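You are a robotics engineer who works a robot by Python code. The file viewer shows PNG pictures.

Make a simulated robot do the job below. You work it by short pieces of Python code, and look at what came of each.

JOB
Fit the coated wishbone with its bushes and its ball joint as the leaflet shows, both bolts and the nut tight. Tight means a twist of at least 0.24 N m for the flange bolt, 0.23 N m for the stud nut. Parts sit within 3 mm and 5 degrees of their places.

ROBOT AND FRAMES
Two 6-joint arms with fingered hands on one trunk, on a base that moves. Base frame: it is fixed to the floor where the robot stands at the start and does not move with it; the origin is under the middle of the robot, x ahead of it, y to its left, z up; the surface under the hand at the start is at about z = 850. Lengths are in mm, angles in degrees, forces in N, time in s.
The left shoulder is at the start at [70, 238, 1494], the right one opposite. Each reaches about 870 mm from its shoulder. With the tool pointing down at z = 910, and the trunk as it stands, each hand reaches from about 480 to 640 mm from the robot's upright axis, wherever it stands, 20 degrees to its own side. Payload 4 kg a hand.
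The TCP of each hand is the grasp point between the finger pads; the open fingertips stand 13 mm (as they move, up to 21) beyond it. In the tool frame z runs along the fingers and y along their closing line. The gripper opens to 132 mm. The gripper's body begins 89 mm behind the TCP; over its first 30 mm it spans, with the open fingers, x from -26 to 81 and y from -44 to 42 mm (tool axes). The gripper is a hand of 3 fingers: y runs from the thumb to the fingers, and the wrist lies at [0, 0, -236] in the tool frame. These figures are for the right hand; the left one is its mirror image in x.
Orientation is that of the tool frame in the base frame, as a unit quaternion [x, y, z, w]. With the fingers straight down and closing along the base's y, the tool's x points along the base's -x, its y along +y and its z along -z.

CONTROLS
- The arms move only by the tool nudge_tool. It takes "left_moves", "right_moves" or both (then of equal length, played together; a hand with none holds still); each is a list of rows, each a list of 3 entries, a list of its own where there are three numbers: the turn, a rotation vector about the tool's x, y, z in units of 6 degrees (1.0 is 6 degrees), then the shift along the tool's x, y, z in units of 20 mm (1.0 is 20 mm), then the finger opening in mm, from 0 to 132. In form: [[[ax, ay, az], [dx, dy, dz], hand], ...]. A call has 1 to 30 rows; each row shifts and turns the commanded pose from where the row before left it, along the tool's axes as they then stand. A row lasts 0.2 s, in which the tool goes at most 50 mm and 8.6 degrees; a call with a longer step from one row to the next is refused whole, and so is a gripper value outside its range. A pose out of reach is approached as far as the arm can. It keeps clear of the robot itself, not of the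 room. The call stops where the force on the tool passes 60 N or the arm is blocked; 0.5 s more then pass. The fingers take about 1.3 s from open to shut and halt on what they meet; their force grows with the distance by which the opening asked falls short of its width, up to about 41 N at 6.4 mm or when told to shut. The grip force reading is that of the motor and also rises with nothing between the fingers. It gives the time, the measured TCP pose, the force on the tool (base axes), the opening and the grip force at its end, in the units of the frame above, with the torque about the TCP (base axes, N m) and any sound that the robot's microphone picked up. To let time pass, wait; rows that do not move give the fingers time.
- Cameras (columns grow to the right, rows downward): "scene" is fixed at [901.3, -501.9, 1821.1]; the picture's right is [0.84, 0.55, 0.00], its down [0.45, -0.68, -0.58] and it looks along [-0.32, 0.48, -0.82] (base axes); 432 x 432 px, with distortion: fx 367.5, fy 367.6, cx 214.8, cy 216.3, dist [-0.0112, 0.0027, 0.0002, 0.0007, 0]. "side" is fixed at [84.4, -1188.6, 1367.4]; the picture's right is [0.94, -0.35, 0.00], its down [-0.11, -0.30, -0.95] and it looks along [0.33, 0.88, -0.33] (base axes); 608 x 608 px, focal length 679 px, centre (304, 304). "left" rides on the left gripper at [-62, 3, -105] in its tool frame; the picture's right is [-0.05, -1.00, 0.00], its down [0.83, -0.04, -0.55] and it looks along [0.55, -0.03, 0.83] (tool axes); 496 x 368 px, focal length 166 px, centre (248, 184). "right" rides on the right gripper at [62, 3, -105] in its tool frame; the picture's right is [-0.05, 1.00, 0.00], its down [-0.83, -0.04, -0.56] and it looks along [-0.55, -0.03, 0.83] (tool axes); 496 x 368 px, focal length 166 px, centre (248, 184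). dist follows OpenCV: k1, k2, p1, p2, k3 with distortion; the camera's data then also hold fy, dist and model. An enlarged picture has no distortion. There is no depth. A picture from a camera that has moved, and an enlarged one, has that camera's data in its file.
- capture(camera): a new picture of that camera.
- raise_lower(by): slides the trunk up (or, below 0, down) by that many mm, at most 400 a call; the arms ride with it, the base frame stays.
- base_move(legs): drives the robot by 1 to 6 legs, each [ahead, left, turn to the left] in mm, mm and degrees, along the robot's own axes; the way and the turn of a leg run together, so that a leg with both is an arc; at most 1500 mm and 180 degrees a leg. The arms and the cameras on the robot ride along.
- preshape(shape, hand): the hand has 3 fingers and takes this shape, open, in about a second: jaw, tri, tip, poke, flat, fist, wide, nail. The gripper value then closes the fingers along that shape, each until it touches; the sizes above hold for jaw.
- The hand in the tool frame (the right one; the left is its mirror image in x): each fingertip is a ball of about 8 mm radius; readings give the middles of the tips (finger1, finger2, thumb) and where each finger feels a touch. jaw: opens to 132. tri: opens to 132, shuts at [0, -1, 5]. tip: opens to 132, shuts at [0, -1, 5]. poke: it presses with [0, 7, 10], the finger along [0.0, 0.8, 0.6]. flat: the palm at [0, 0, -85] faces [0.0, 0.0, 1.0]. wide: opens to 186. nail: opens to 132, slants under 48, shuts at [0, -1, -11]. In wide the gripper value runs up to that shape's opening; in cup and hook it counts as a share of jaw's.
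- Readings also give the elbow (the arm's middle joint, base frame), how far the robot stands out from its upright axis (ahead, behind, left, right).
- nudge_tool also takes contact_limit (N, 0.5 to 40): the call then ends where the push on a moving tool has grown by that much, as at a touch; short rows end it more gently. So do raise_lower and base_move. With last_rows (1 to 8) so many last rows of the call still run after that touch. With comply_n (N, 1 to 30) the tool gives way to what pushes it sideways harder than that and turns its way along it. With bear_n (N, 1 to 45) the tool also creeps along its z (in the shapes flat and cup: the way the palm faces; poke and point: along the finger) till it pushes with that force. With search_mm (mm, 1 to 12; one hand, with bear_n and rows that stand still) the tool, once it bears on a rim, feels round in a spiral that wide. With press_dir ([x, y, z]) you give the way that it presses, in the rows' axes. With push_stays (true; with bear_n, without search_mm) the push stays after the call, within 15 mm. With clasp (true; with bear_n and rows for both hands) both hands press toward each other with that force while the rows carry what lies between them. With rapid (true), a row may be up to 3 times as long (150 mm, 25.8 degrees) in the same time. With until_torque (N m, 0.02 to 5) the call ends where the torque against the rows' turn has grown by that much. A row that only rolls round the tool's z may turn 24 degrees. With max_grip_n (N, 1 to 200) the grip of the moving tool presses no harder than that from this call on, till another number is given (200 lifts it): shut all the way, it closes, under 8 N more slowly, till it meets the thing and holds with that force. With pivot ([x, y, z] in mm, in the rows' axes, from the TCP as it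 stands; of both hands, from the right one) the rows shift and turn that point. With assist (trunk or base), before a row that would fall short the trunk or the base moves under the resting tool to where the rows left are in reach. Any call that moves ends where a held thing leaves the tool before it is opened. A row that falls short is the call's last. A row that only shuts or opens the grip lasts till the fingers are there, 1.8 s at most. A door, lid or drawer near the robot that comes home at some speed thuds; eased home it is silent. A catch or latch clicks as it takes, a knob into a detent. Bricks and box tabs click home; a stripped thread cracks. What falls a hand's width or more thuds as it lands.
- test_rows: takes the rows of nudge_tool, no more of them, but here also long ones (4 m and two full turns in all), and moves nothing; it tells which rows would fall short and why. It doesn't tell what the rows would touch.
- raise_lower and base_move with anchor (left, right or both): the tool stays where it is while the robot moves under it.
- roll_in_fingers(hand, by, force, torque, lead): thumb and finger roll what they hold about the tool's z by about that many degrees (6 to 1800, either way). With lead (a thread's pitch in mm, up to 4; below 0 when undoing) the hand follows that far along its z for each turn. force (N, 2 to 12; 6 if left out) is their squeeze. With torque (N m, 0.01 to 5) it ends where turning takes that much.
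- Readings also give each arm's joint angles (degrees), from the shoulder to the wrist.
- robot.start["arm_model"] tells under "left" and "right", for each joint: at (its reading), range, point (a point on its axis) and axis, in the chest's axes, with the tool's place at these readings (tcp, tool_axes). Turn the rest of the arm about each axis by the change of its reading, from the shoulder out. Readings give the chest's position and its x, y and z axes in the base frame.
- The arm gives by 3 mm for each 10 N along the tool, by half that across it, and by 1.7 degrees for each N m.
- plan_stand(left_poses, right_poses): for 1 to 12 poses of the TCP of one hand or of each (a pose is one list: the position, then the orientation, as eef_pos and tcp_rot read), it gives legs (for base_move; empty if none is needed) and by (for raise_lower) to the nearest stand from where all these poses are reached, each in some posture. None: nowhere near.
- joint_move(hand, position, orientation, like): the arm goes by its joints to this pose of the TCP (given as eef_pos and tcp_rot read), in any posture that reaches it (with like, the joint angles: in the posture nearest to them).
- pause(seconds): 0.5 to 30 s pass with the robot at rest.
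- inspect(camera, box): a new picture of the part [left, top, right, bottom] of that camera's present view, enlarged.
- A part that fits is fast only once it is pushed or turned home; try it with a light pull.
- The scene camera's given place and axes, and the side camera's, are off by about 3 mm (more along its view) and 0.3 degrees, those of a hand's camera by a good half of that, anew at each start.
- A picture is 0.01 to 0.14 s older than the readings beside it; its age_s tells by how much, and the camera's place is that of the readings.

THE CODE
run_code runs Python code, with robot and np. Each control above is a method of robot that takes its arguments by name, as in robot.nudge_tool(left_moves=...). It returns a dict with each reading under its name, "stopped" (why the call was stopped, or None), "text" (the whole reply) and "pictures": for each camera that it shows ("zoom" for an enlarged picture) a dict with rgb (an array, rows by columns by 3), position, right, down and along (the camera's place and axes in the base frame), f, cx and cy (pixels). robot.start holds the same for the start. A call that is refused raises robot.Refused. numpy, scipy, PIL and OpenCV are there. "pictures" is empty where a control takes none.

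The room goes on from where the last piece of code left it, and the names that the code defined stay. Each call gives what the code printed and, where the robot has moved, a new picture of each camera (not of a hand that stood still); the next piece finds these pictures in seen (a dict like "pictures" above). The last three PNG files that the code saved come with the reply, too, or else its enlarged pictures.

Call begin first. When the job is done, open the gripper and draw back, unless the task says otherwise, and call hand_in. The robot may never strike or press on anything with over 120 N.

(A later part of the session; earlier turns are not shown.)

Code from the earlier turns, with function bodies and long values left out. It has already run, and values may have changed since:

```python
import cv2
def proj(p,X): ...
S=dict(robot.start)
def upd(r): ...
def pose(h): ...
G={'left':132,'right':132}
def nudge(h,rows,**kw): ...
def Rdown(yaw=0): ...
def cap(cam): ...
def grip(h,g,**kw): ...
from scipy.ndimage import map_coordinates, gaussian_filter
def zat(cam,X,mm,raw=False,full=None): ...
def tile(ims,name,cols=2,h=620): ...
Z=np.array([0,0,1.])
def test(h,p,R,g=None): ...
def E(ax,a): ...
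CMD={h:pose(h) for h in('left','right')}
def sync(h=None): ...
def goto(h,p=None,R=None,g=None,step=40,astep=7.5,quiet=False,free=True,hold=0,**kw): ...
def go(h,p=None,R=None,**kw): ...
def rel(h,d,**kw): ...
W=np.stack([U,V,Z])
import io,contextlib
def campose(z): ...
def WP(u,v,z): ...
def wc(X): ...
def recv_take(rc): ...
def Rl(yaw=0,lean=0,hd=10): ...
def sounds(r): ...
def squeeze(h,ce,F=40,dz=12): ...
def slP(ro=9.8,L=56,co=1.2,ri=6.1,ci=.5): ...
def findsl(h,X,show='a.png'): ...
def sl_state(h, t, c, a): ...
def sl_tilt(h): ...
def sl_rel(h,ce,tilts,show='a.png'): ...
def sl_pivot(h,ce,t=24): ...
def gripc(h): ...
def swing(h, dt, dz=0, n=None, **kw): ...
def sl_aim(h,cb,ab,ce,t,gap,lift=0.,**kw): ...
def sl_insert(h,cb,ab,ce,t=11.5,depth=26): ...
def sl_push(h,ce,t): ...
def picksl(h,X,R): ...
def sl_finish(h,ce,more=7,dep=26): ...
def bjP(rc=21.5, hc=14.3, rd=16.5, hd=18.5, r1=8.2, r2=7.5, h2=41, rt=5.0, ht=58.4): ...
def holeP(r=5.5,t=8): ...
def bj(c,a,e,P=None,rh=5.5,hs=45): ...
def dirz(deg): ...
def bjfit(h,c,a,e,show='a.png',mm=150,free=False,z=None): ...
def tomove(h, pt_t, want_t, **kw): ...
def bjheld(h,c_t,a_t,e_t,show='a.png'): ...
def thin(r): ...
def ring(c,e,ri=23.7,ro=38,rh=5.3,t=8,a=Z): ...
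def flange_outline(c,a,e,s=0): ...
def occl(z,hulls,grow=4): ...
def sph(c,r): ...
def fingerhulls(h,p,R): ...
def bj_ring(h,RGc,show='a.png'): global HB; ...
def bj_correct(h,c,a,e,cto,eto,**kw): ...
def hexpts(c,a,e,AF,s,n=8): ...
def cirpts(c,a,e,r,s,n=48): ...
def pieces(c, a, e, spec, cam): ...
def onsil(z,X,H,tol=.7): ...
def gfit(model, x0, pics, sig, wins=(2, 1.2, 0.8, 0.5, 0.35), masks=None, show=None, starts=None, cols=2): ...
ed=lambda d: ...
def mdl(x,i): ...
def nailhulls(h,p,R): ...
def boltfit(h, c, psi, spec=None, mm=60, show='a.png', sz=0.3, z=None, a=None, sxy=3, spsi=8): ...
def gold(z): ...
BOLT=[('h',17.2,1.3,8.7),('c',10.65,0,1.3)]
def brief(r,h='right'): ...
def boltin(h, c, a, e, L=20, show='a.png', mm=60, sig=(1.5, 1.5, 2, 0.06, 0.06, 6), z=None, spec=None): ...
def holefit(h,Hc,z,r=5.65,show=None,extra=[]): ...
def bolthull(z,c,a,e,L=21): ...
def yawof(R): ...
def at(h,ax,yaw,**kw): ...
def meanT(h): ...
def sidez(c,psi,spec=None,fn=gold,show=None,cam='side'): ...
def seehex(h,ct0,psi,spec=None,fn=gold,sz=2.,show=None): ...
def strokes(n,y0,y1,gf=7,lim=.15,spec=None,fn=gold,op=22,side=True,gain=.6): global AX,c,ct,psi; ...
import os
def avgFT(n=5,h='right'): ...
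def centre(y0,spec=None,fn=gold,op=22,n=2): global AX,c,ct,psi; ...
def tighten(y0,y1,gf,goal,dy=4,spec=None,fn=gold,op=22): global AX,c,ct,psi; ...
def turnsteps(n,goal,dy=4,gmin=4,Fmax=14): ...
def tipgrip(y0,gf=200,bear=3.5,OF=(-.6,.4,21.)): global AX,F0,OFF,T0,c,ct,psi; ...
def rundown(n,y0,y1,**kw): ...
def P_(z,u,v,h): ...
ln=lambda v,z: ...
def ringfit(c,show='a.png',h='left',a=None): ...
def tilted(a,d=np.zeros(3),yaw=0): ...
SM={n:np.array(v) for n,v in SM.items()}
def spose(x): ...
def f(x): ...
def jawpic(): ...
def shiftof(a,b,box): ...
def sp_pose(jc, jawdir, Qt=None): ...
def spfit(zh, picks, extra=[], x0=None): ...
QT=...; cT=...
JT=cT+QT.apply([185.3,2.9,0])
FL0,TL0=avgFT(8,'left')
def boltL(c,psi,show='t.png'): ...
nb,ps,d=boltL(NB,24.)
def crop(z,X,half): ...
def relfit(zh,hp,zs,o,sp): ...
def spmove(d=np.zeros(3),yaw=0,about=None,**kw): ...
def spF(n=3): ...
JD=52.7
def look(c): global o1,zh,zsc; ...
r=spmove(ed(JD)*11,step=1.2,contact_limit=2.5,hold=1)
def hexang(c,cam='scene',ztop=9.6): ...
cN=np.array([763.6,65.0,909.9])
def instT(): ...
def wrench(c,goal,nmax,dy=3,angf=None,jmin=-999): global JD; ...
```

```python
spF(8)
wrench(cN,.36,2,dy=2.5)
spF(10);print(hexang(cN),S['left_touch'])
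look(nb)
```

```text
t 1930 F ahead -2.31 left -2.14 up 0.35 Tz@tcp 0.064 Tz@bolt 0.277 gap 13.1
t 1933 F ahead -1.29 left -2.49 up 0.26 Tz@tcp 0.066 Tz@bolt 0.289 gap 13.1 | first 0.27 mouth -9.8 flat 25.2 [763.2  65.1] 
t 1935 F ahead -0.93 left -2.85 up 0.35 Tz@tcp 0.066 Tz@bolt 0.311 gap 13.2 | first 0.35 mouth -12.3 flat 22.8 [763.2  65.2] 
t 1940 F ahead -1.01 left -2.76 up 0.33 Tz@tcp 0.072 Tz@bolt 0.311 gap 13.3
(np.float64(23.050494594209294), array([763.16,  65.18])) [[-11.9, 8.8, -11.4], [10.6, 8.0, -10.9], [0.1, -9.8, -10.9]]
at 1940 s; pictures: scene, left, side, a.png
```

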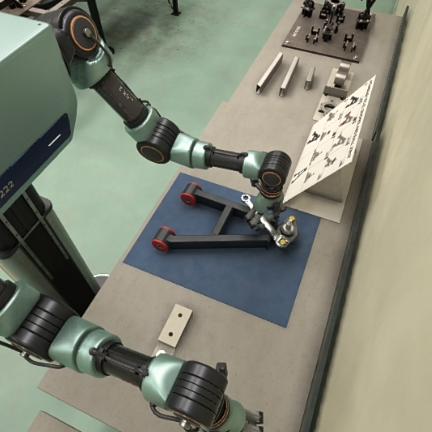

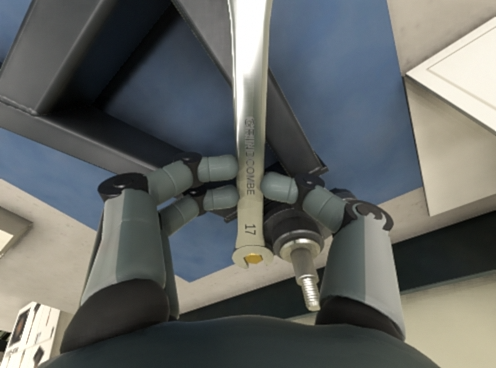

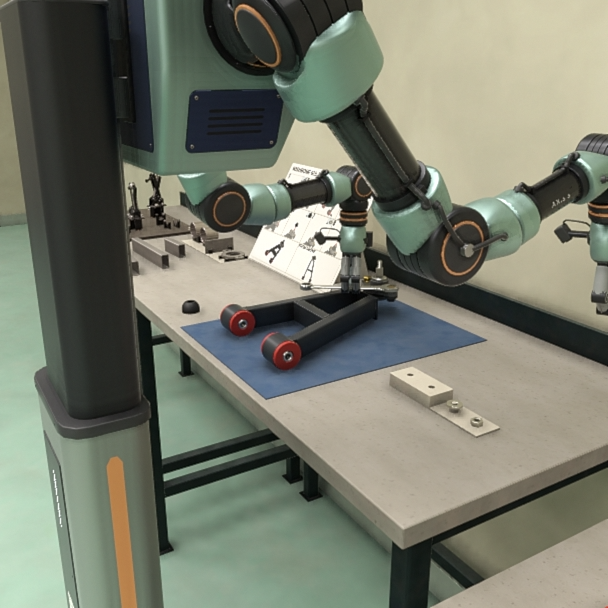

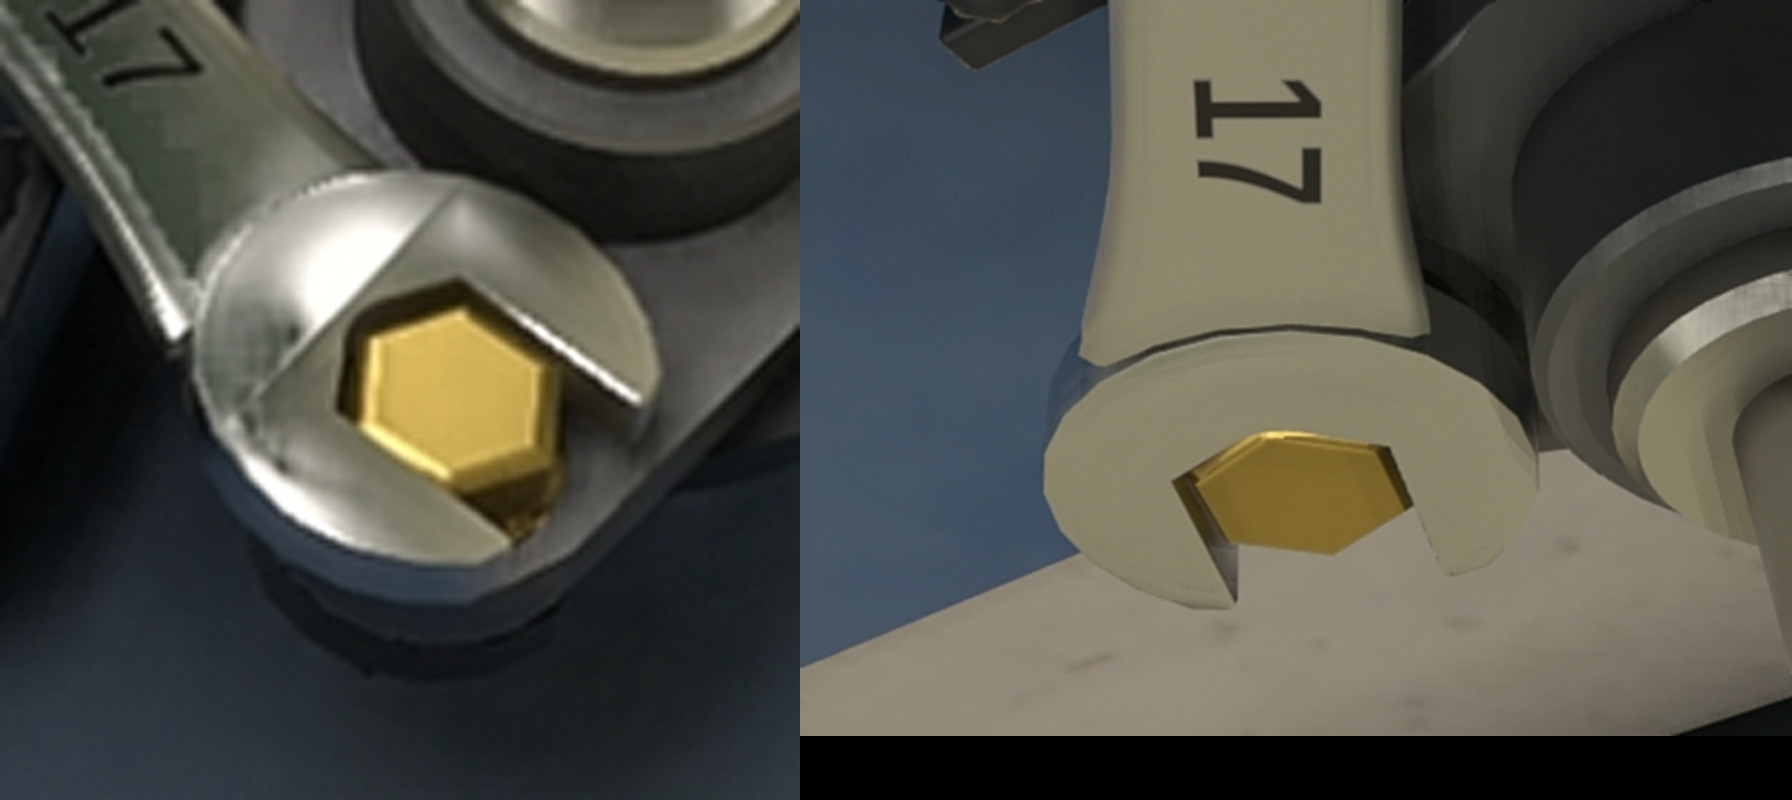

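```python
spmove(yaw=4.8,hold=1);JD+=4.8;spF(4)
r=spmove(-ed(JD)*27,step=2,contact_limit=3,hold=1);print(r['stopped']);spF(10)
print(hexang(cN));cF=np.array([749.8,153.7,909.9]);print(hexang(cF))
look(nb)
```

```text
t 1944 F ahead -1.37 left 0.87 up 0.21 Tz@tcp 0.079 Tz@bolt 0.035 gap 12.5
None
t 1952 F ahead 0.02 left -0.22 up 0.17 Tz@tcp 0.016 Tz@bolt 0.033 gap 12.1
(np.float64(25.236117866363834), array([763.2 ,  65.16]))
(np.float64(36.27545584887338), array([748.55, 154.36]))
at 1952 s; pictures: scene, left, side, a.png
```

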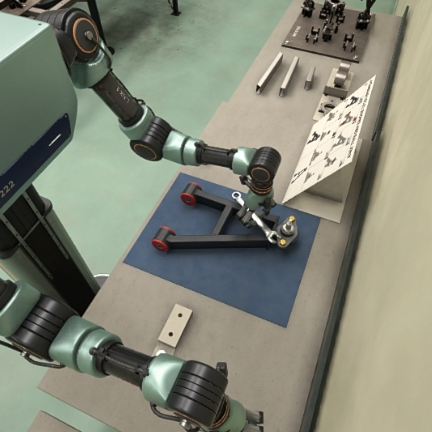

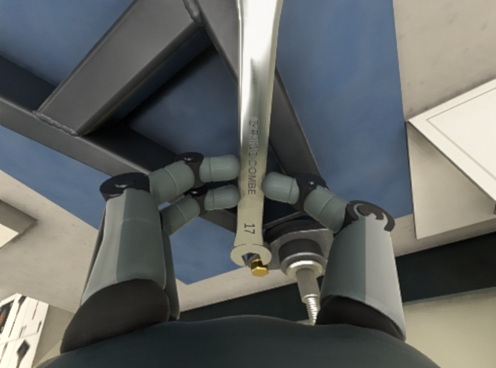

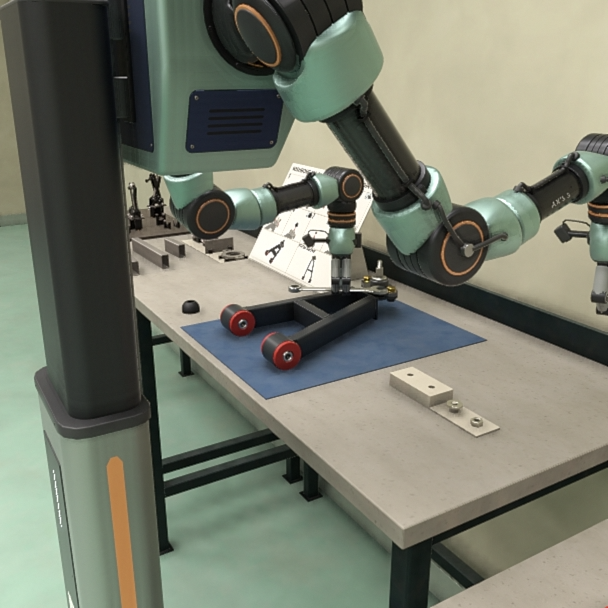

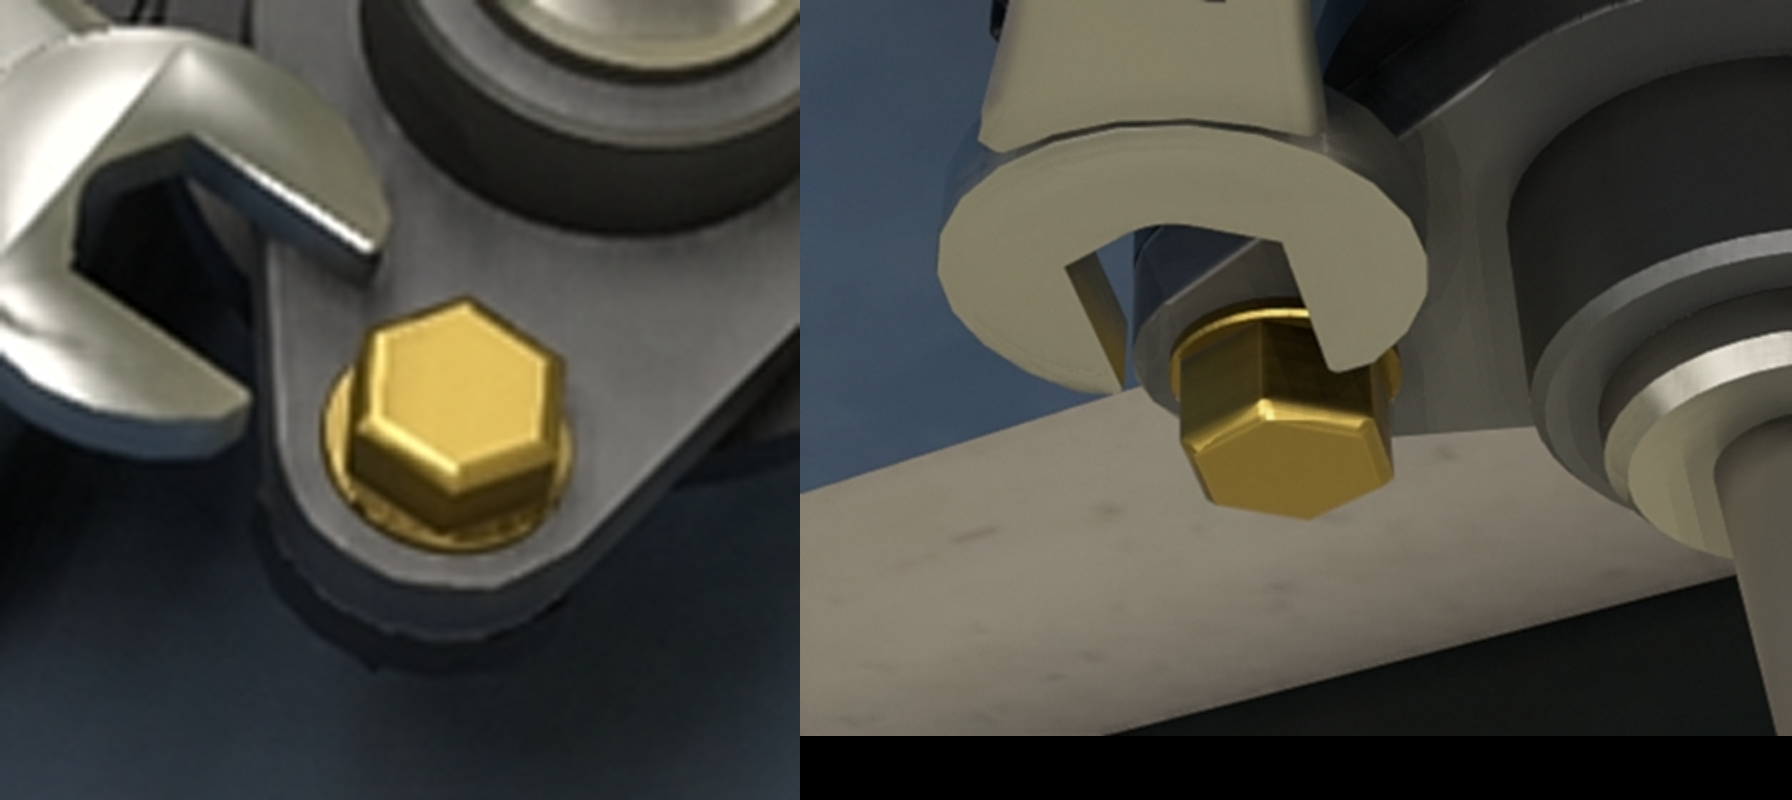

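```python
def boltL(dist,psi,up=-6.,show='t.png',spec=None,fn=gold):
    p,R=pose('left');c=p+R.apply(JT)+ed(JD)*dist+Z*up
    z=fn(zat('left',c+Z*4-ed(JD)*8,80));p,R=campose(z);jw=p+R.apply(JT);c=jw+ed(JD)*dist+Z*up
    hull=[p+R.apply(cT+QT.apply([[s,t,n] for s,t in q for n in(-3.7,3.7)])) for q in([(160,-15),(183,-7),(201,-2.5),(200,-8),(185,-19)],[(160,15),(177,8.5),(196,14.3),(192,20),(175,22)],[(160,-15),(160,15),(178,9),(183,-7)])]
    with contextlib.redirect_stdout(io.StringIO()) as o:
        x=gfit(lambda x,i:(x[:3],Z,ed(x[3]),spec or BOLT),np.r_[c,psi],[z],[4,4,.05,4],wins=(2.5,1.5,.9,.5),show=show,masks=[occl(z,hull,4)],starts=[np.r_[i,j,0,0] for i,j in((0,0),(2.5,0),(-2.5,0),(0,2.5),(0,-2.5))])
    d=x[:3]-jw;r=np.array([d@ed(JD),d@ed(JD+90)]);print('bolt ahead,left',r.round(1),'flat',round(x[3],1),o.getvalue().strip());return r,x[3]
boltL(27,24.,show=None)
p,R=CMD['left'];HOME=p+R.apply(JT)+ed(JD)*27
spmove(Z*14,step=5)
p,R=CMD['left'];j=p+R.apply(JT);dy=54.5-JD;JD=54.5
p2,R2=HOME-ed(JD)*24+Z*14-(E('z',dy)*R).apply(JT),E('z',dy)*R
go('left',p2,R2,step=12,astep=5,free=False,quiet=True)
spmove(-Z*14,step=3,contact_limit=2.5,hold=2)
r,ps=boltL(24,24.);spmove(ed(JD+90)*r[1]+ed(JD)*(r[0]-20),hold=2);r,ps=boltL(20,24.)
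look(nb);os.remove('t.png')
```

```text
bolt ahead,left [25.7  4.2] flat 23.6 score 0.51 [(0.12, 59)]
bolt ahead,left [22.1 -0.6] flat 23.9 score 0.64 [(0.05, 45)]
bolt ahead,left [20.  -0.2] flat 23.8 score 0.66 [(0.06, 35)]
at 1959 s; pictures: scene, left, side, a.png
```

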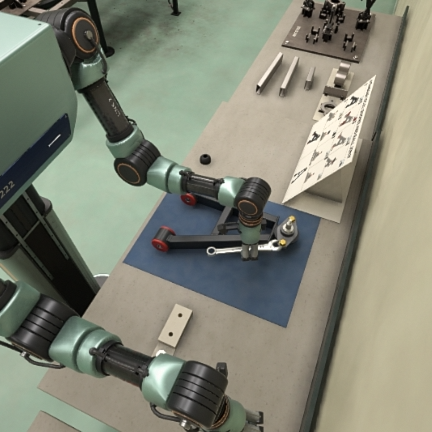

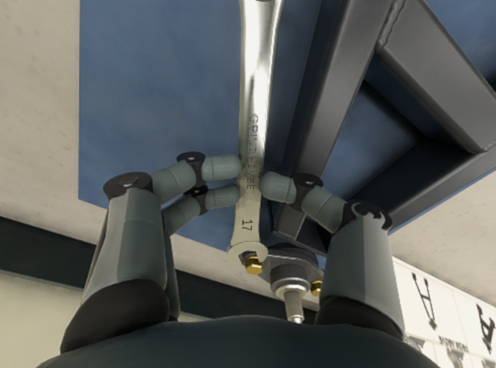

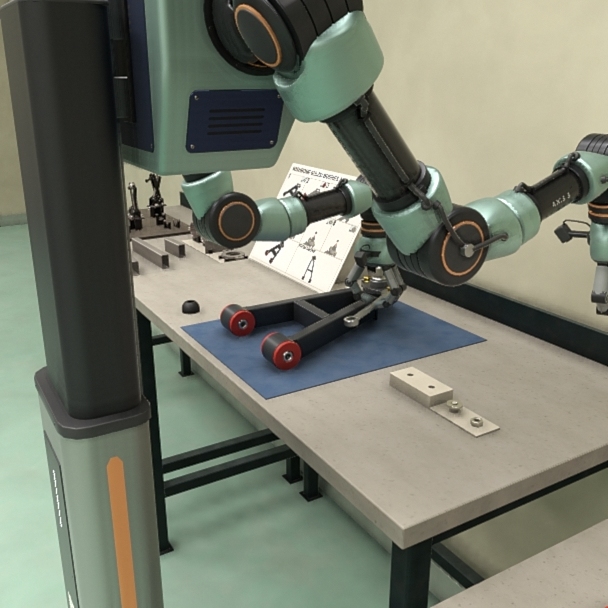

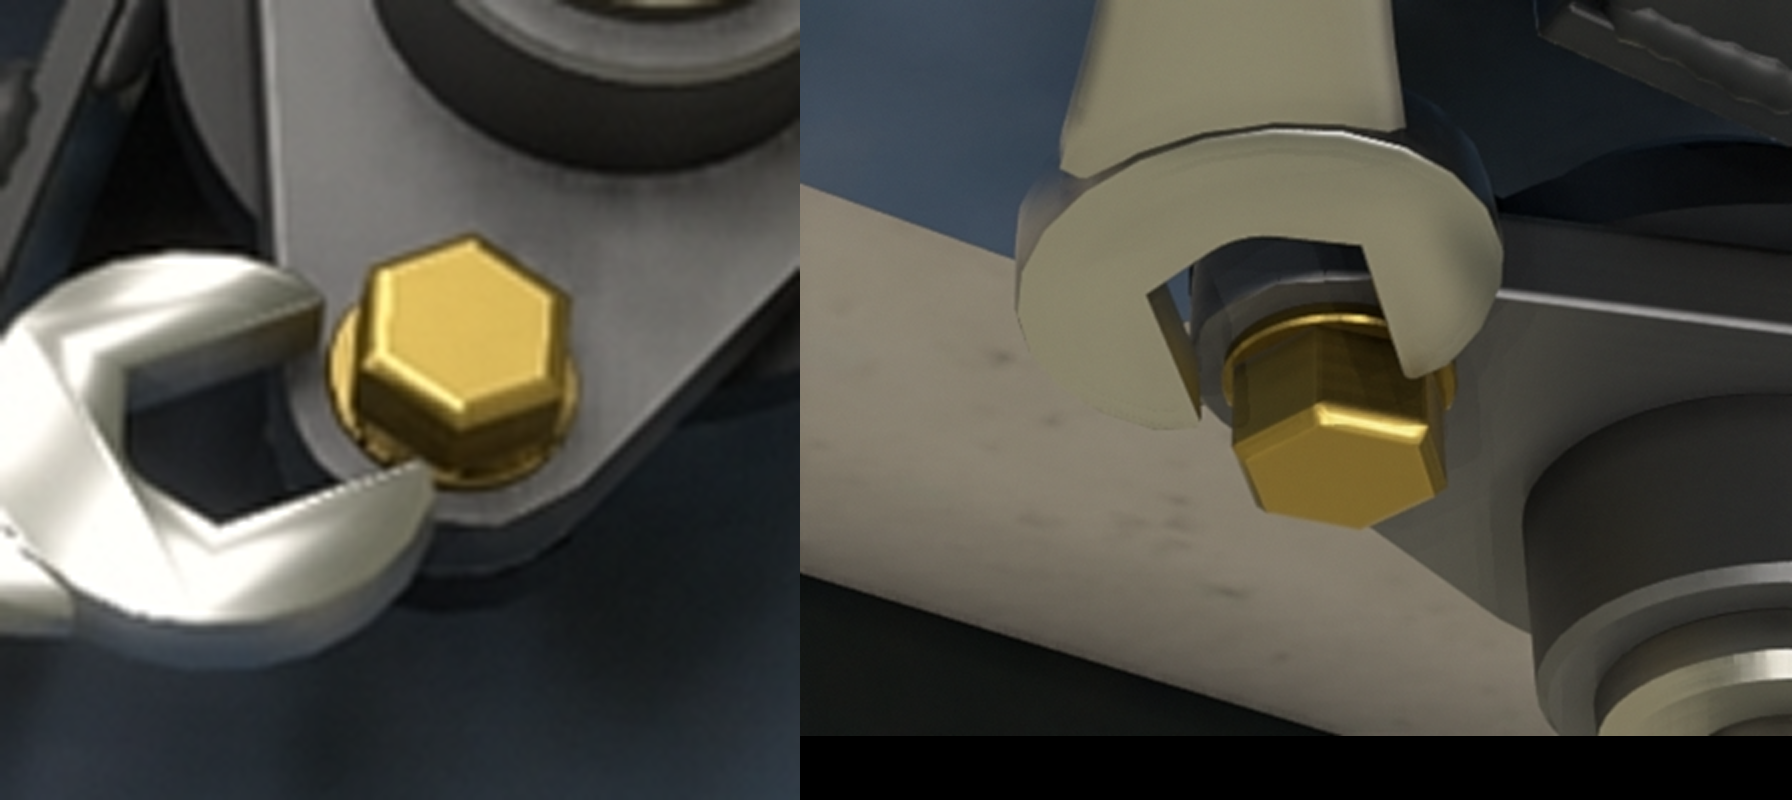

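```python
brief(S,'left');p,R=pose('left')
tile([zat('left',p+R.apply([0,0,-11]),70)['rgb'],zat('side',p,60)['rgb']],'a.png')
```

```text
left_mean force: [-0.24, -0.02, -0.9] | left_finger_gap: 9.0 | left_grip_force: 9.7 | left_fingertips: [[-12.9, 12.8, -8.8], [11.8, 13.3, -8.8], [0.2, -15.3, -12.3]] | left_touch: [[-12.2, 7.8, -4.2], [11.2, 8.2, -6.1], [2.0, -10.0, -4.0]] | left joints allow a turn about the tool's z of: [110.0, -230.0]
at 1959 s; pictures: a.png
```

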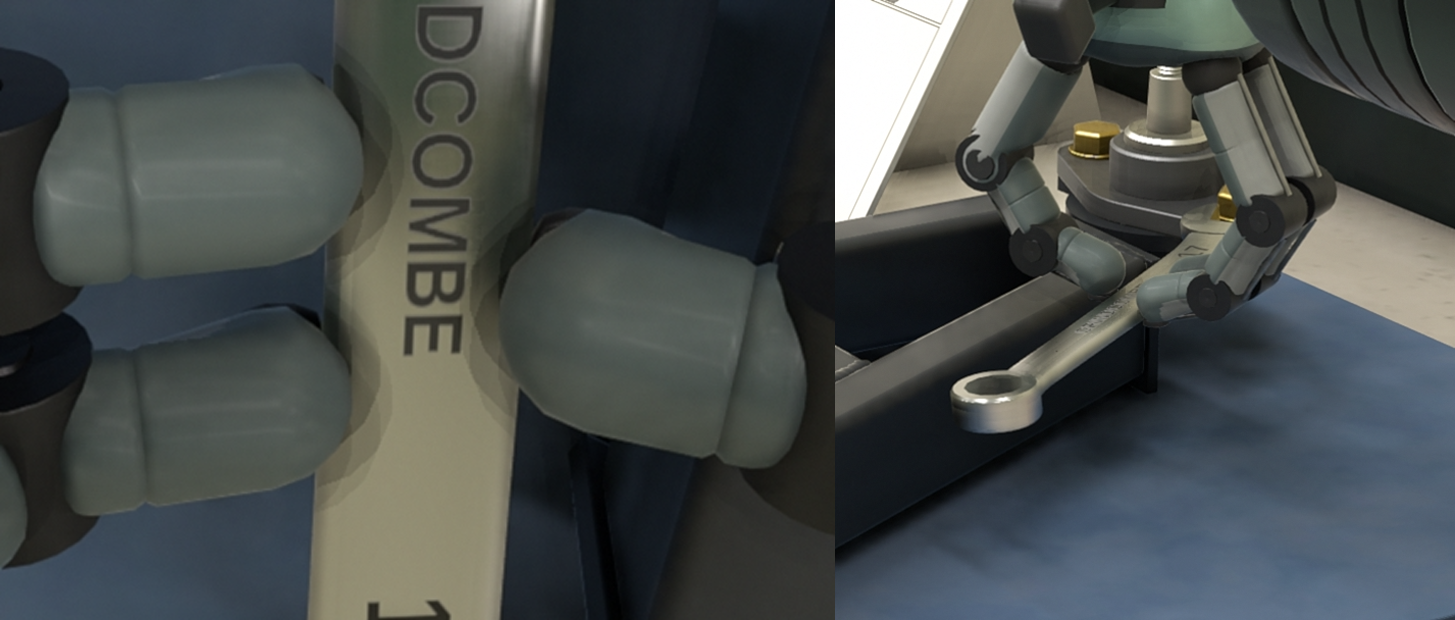

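```python
PK=WP(78,24,0)*[1,1,0]
ok=test('left',PK+Z*925,Rdown(-80));print(ok)
spmove(Z*18-ed(JD)*8,step=6)
if ok[0]:
    goto('left',PK+Z*925,Rdown(-80),step=16,astep=5,quiet=True,hold=1)
else:
    goto('left',WP(215,36,0)*[1,1,0]+Z*925,Rdown(-125),step=16,astep=5,quiet=True,hold=1)
brief(S,'left');p,R=pose('left');print(wc(p))
tile([cap('left')['rgb'],zat('scene',p,250)['rgb']],'a.png')
```

```text
(True, 'every row is in reach')
left_finger_gap: 8.6 | left_grip_force: 10.0 | left_fingertips: [[-12.2, 12.3, -10.2], [12.6, 12.1, -9.9], [0.0, -15.2, -11.0]] | left_touch: [[-12.7, 6.5, -4.9], [12.7, 6.8, -4.4], [0.9, -10.2, -3.2]] | left joints allow a turn about the tool's z of: [170.0, -160.0]
[78.64 23.3  41.7 ]
at 1963 s; pictures: scene, left, side, a.png
```

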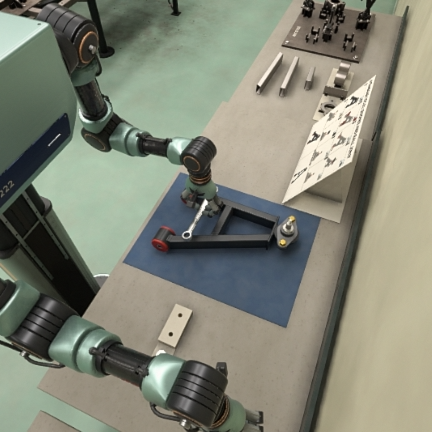

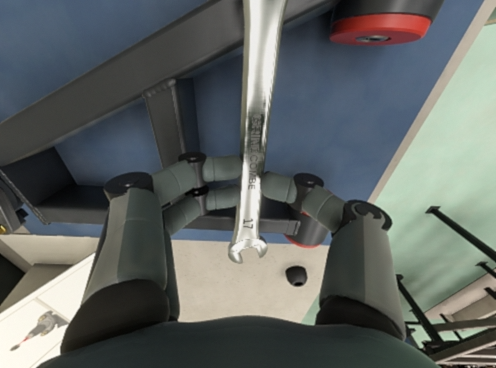

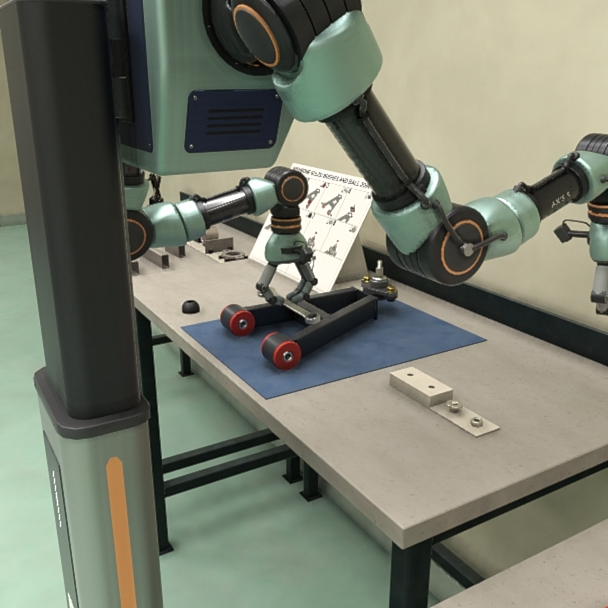

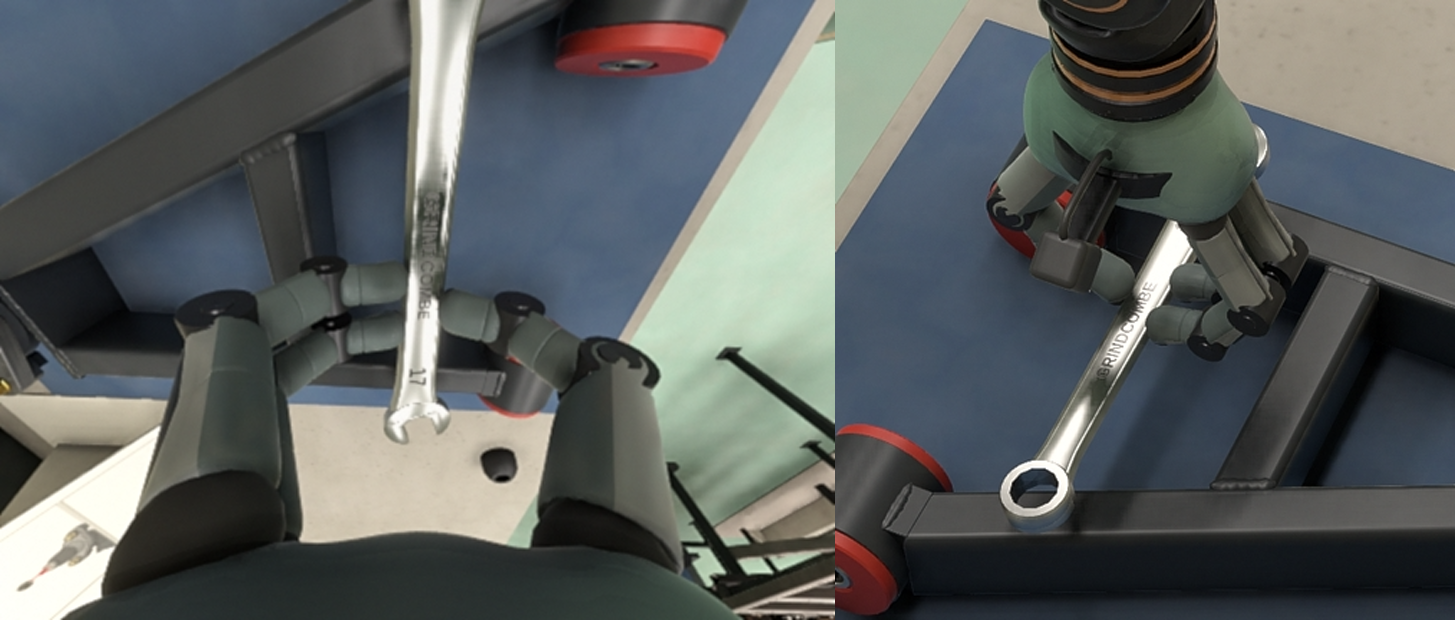

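```python
print(pose('left'))
```

```text
(array([507.4,  24.6, 923.7]), Rotation.from_matrix(array([[-0.17,  0.99,  0.01],
                            [ 0.99,  0.17,  0.  ],
                            [-0.  ,  0.01, -1.  ]])))
at 1963 s; pictures: none, as the robot has not moved
```

```python
sync('left')
print(S['left_finger_gap'],G['left'])
r=rel('left',[0,0,-22],contact_limit=2,step=4,free=False)
brief(r,'left')
tile([zat('scene',WP(78,20,905),330),zat('side',WP(78,20,905),330)],'t.png') if False else None
```

```text
8.6 0.0
left t 1965.0 p [507.1  24.6 906.5] z [ 0. -0. -1.] y [0.98 0.18 0.  ] F [-1.0, 0.6, -1.5] T [0.0, 0.02, -0.02] gap 8.6 gf 10.0 stop stopped in row 6 (left hand): the force on the tool changed by as much as was asked; the commanded pose now lies on the row's line, as far along as the tool got
   err [-0.3  0.   4.8] 0.63
left_finger_gap: 8.6 | left_grip_force: 10.0 | left_fingertips: [[-12.2, 12.3, -10.2], [12.6, 12.1, -9.9], [0.0, -15.2, -11.0]] | left_touch: [[-13.0, 7.1, -5.0], [13.1, 6.9, -5.2], [1.3, -11.1, -3.4]] | left joints allow a turn about the tool's z of: [170.0, -160.0] | stopped in row 6 (left hand): the force on the tool changed by as much as was asked; the commanded pose now lies on the row's line, as far along as the tool got
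at 1965 s; pictures: scene, left, side
```

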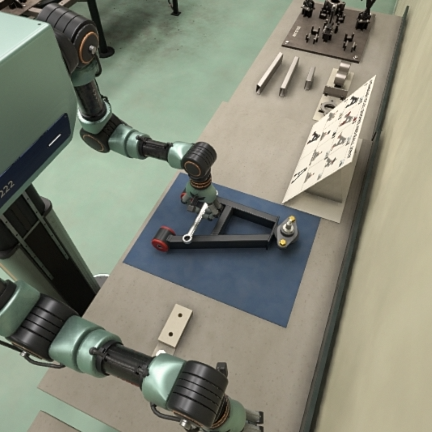

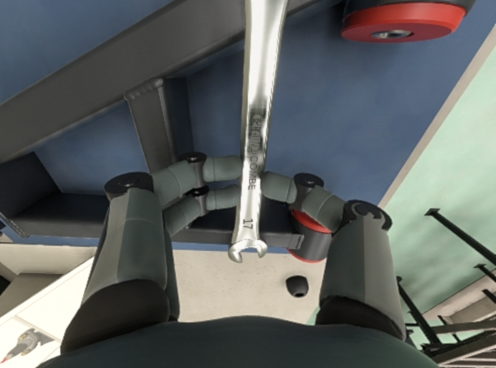

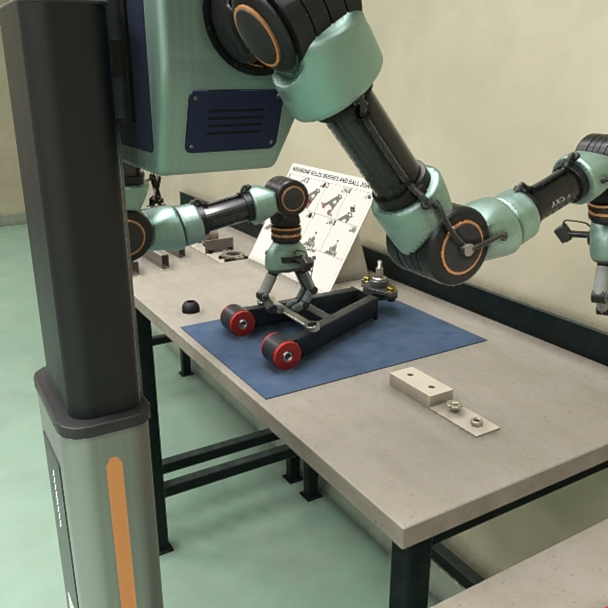

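```python
p,R=pose('left')
print(avgFT(3,'left'),FL0)
tile([zat('scene',p,300)['rgb'],zat('side',p,280)['rgb']],'t.png')
print(SM); print(cT,QT.as_euler('xyz',degrees=True),JT)
```

```text
(array([-0.03, -0.16, -1.28]), array([ 0.  , -0.01, -0.02])) [ 0.06 -0.02 -1.51]
{'Ltip': array([200.3,  -3. ,   3.6]), 'Rtip': array([195.3 ,  14.75,   3.6 ]), 'Lin': array([182.2 ,  -7.45,   3.6 ]), 'Rin': array([177.75,   8.75,   3.6 ]), 'apex': array([176.1,   0.4,   3.6]), 'ring': array([0. , 0. , 5.5])}
[-103.54   -4.28  -11.5 ] [-178.61   -0.19    0.24] [ 81.77  -6.39 -10.96]
at 1967 s; pictures: scene, side, t.png
```

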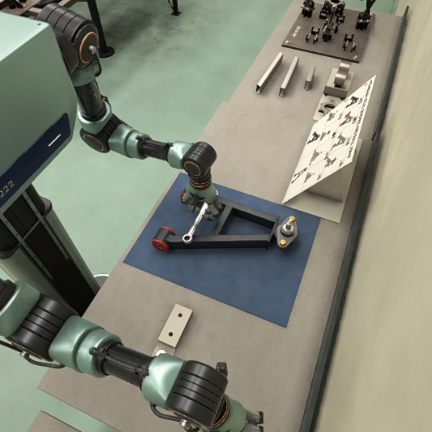

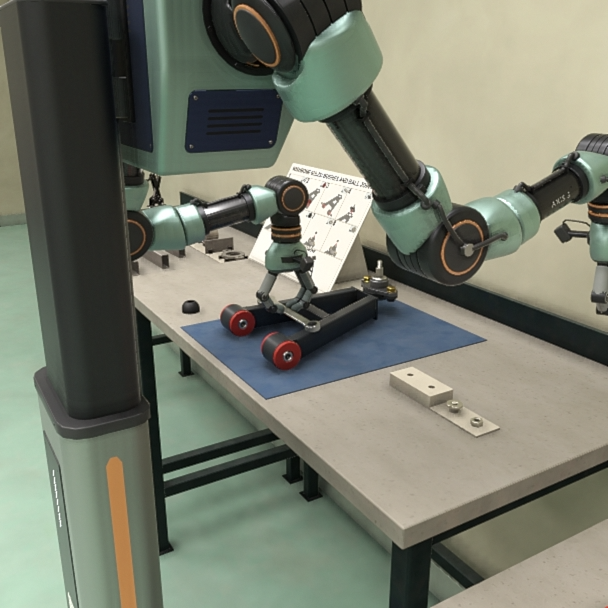

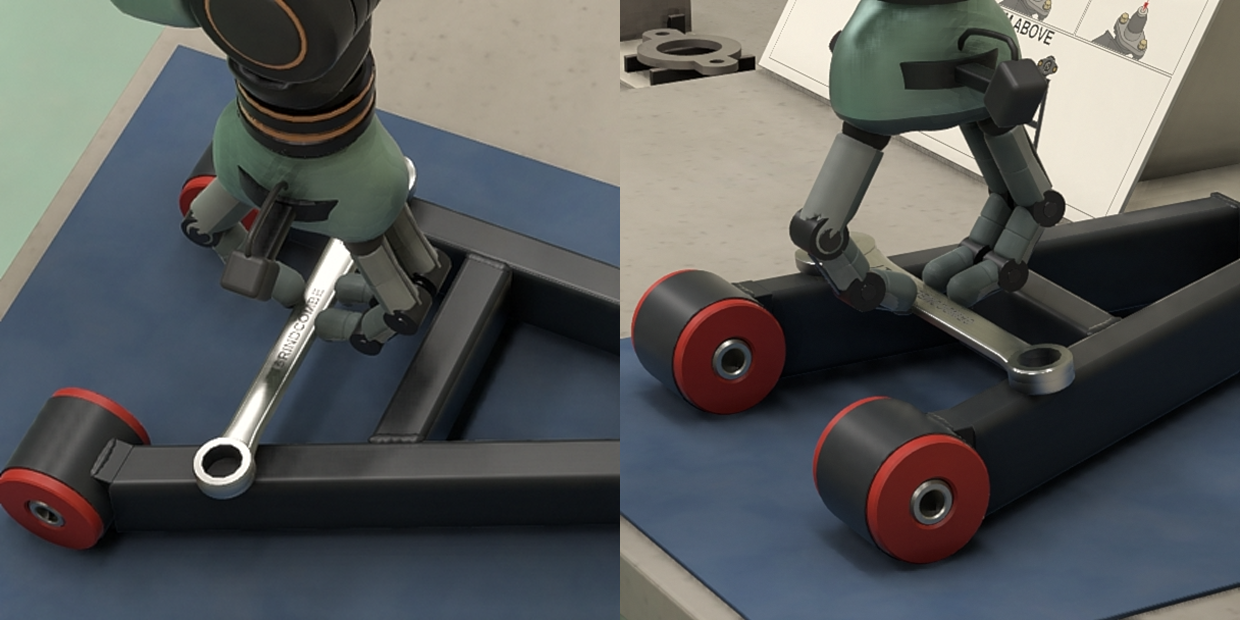

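```python
for i in range(4):
    goto('left',CMD['left'][0]-Z*.8,quiet=True,free=False)
    F,T=avgFT(2,'left');print(pose('left')[0],F.round(2),T.round(3),S['left_finger_gap'],S['left_touch'])
    if F[2]>-.1: break
tile([zat('scene',p,300)['rgb'],zat('side',p,280)['rgb']],'t.png')
```

```text
[507.1  22.6 905.5] [ 0.06 -0.06 -1.07] [ 0.01 -0.01  0.01] 8.6 [[-13.1, 7.1, -5.5], [12.4, 7.2, -5.3], [1.7, -11.5, -2.9]]
[507.2  25.1 906. ] [ 0.21  0.13 -0.58] [-0.01 -0.01 -0.01] 8.6 [[-11.4, 7.2, -4.4], [13.6, 7.2, -4.8], [0.6, -10.5, -3.2]]
[506.   22.8 905. ] [0.59 0.44 1.12] [-0.03  0.04  0.01] 9.0 [[-12.1, 6.9, -4.5], [12.7, 6.9, -5.0], [1.5, -10.4, -3.1]]
at 1971 s; pictures: scene, side, t.png
```

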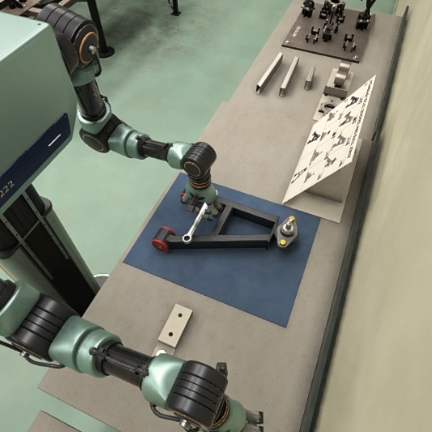

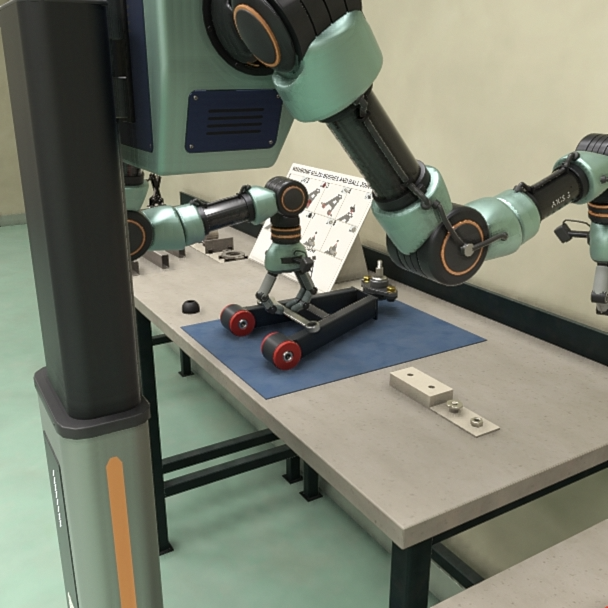

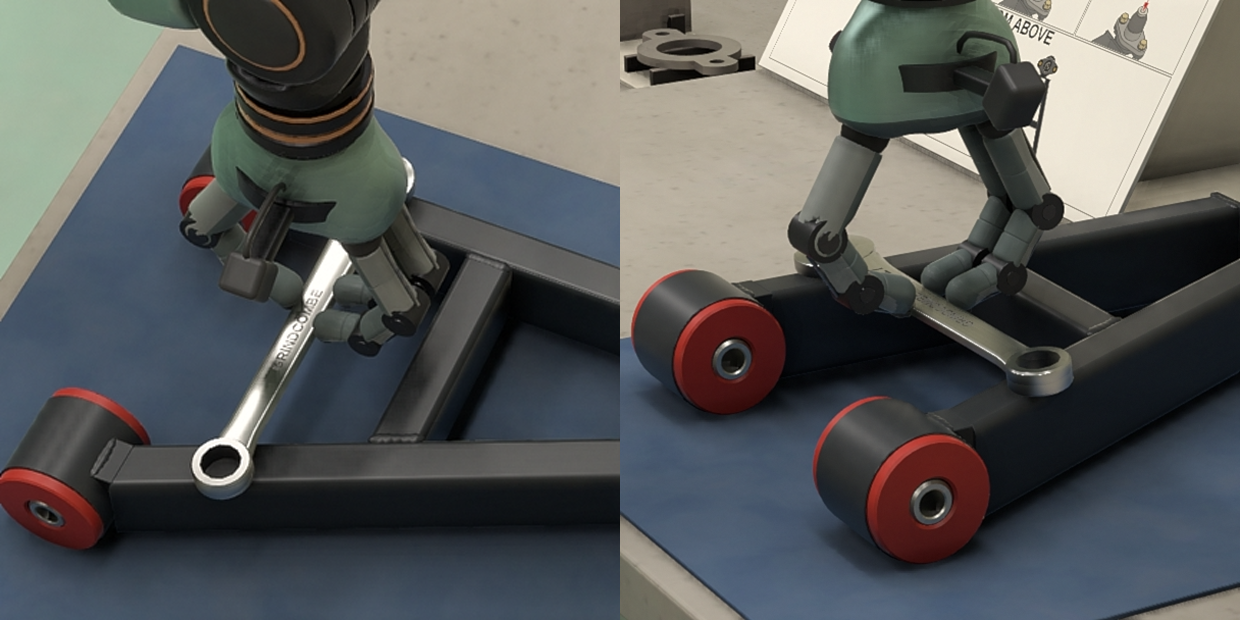

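```python
goto('left',CMD['left'][0]+Z*.3,quiet=True,free=False)
r=nudge('left',[[[0,0,0],[0,0,0],g_] for g_ in (12.,15.,18.,22.,26.,30.)])
brief(r,'left')
print(avgFT(2,'left'))
p,R=pose('left')
zh=zat('left',p+R.apply([60,0,-4]),220)
tile([zat('scene',p,300)['rgb'],zat('side',p,280)['rgb'],zh['rgb']],'t.png')
```

```text
left_mean force: [0.24, 0.15, -0.11] | left_finger_gap: 28.3 | left_grip_force: 0.0 | left_fingertips: [[-12.3, 22.8, -11.0], [12.2, 23.0, -11.1], [0.1, -24.4, -11.4]] | left joints allow a turn about the tool's z of: [170.0, -160.0]
(array([0.1 , 0.13, 0.07]), array([0.01, 0.01, 0.01]))
at 1974 s; pictures: scene, left, side, t.png
```

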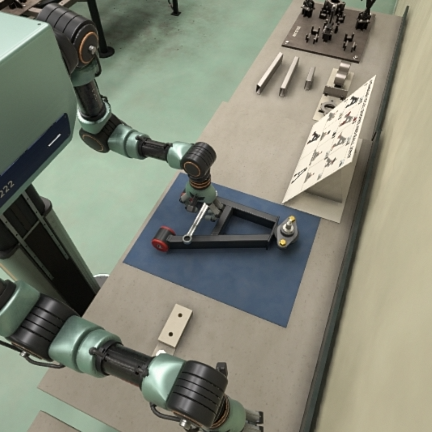

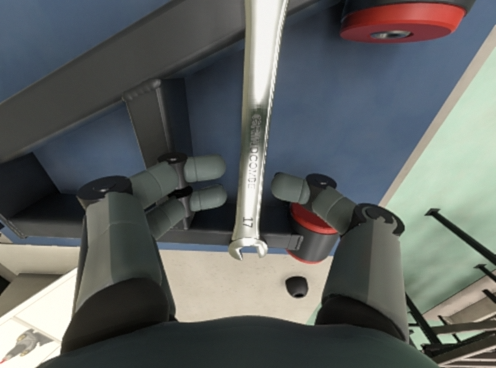

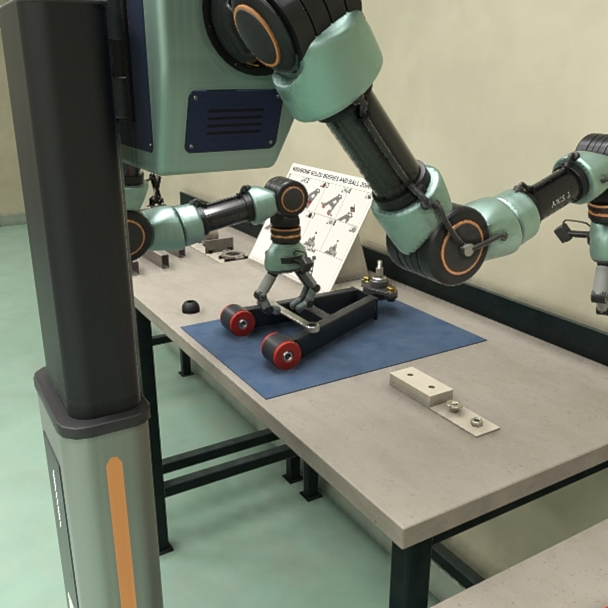

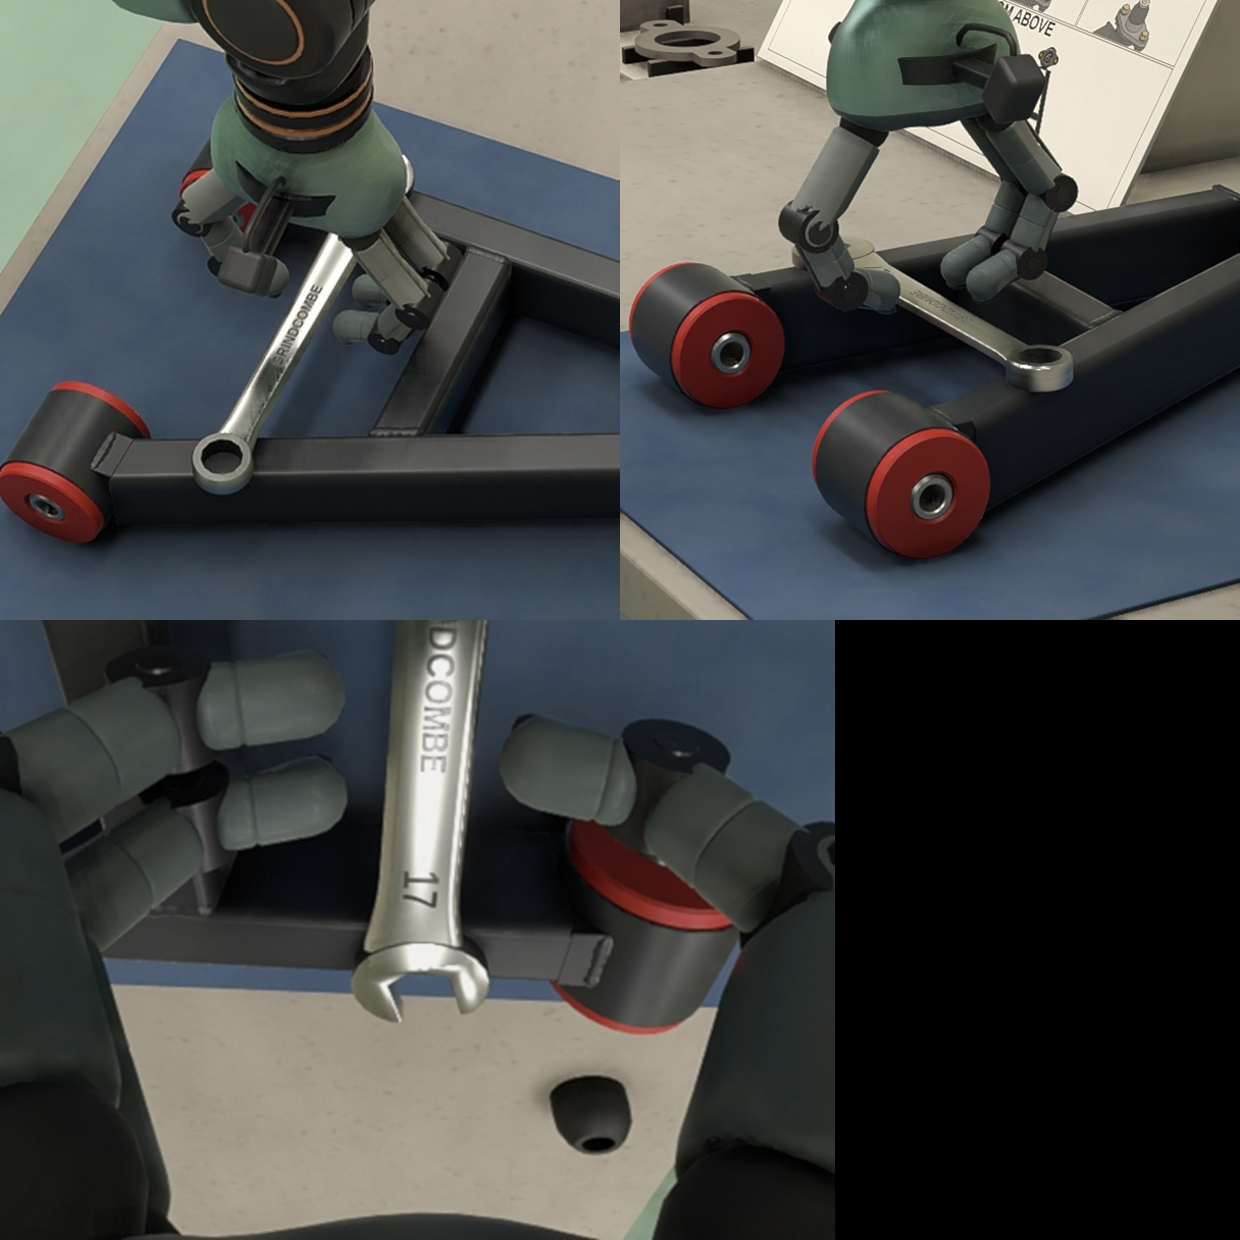

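```python
pS,RS=pose('left')
rel('left',[0,0,60],quiet=True)
r=upd(robot.preshape(shape='jaw',hand='left'));G['left']=132.
r=grip('left',17.)
brief(r,'left')
p,R=pose('left');print(p)
tile([zat('scene',pS,300)['rgb'],zat('side',p+Z*20,150)['rgb']],'t.png')
```

```text
left_mean force: [-0.1, -0.1, -0.02] | left_finger_gap: 17.1 | left_grip_force: 0.0 | left_fingertips: [[-11.7, 11.6, 4.6], [12.2, 11.0, 3.8], [0.0, -14.6, 2.3]] | left joints allow a turn about the tool's z of: [180.0, -160.0]
[507.3  24.7 964.6]
at 1979 s; pictures: scene, left, side, t.png
```

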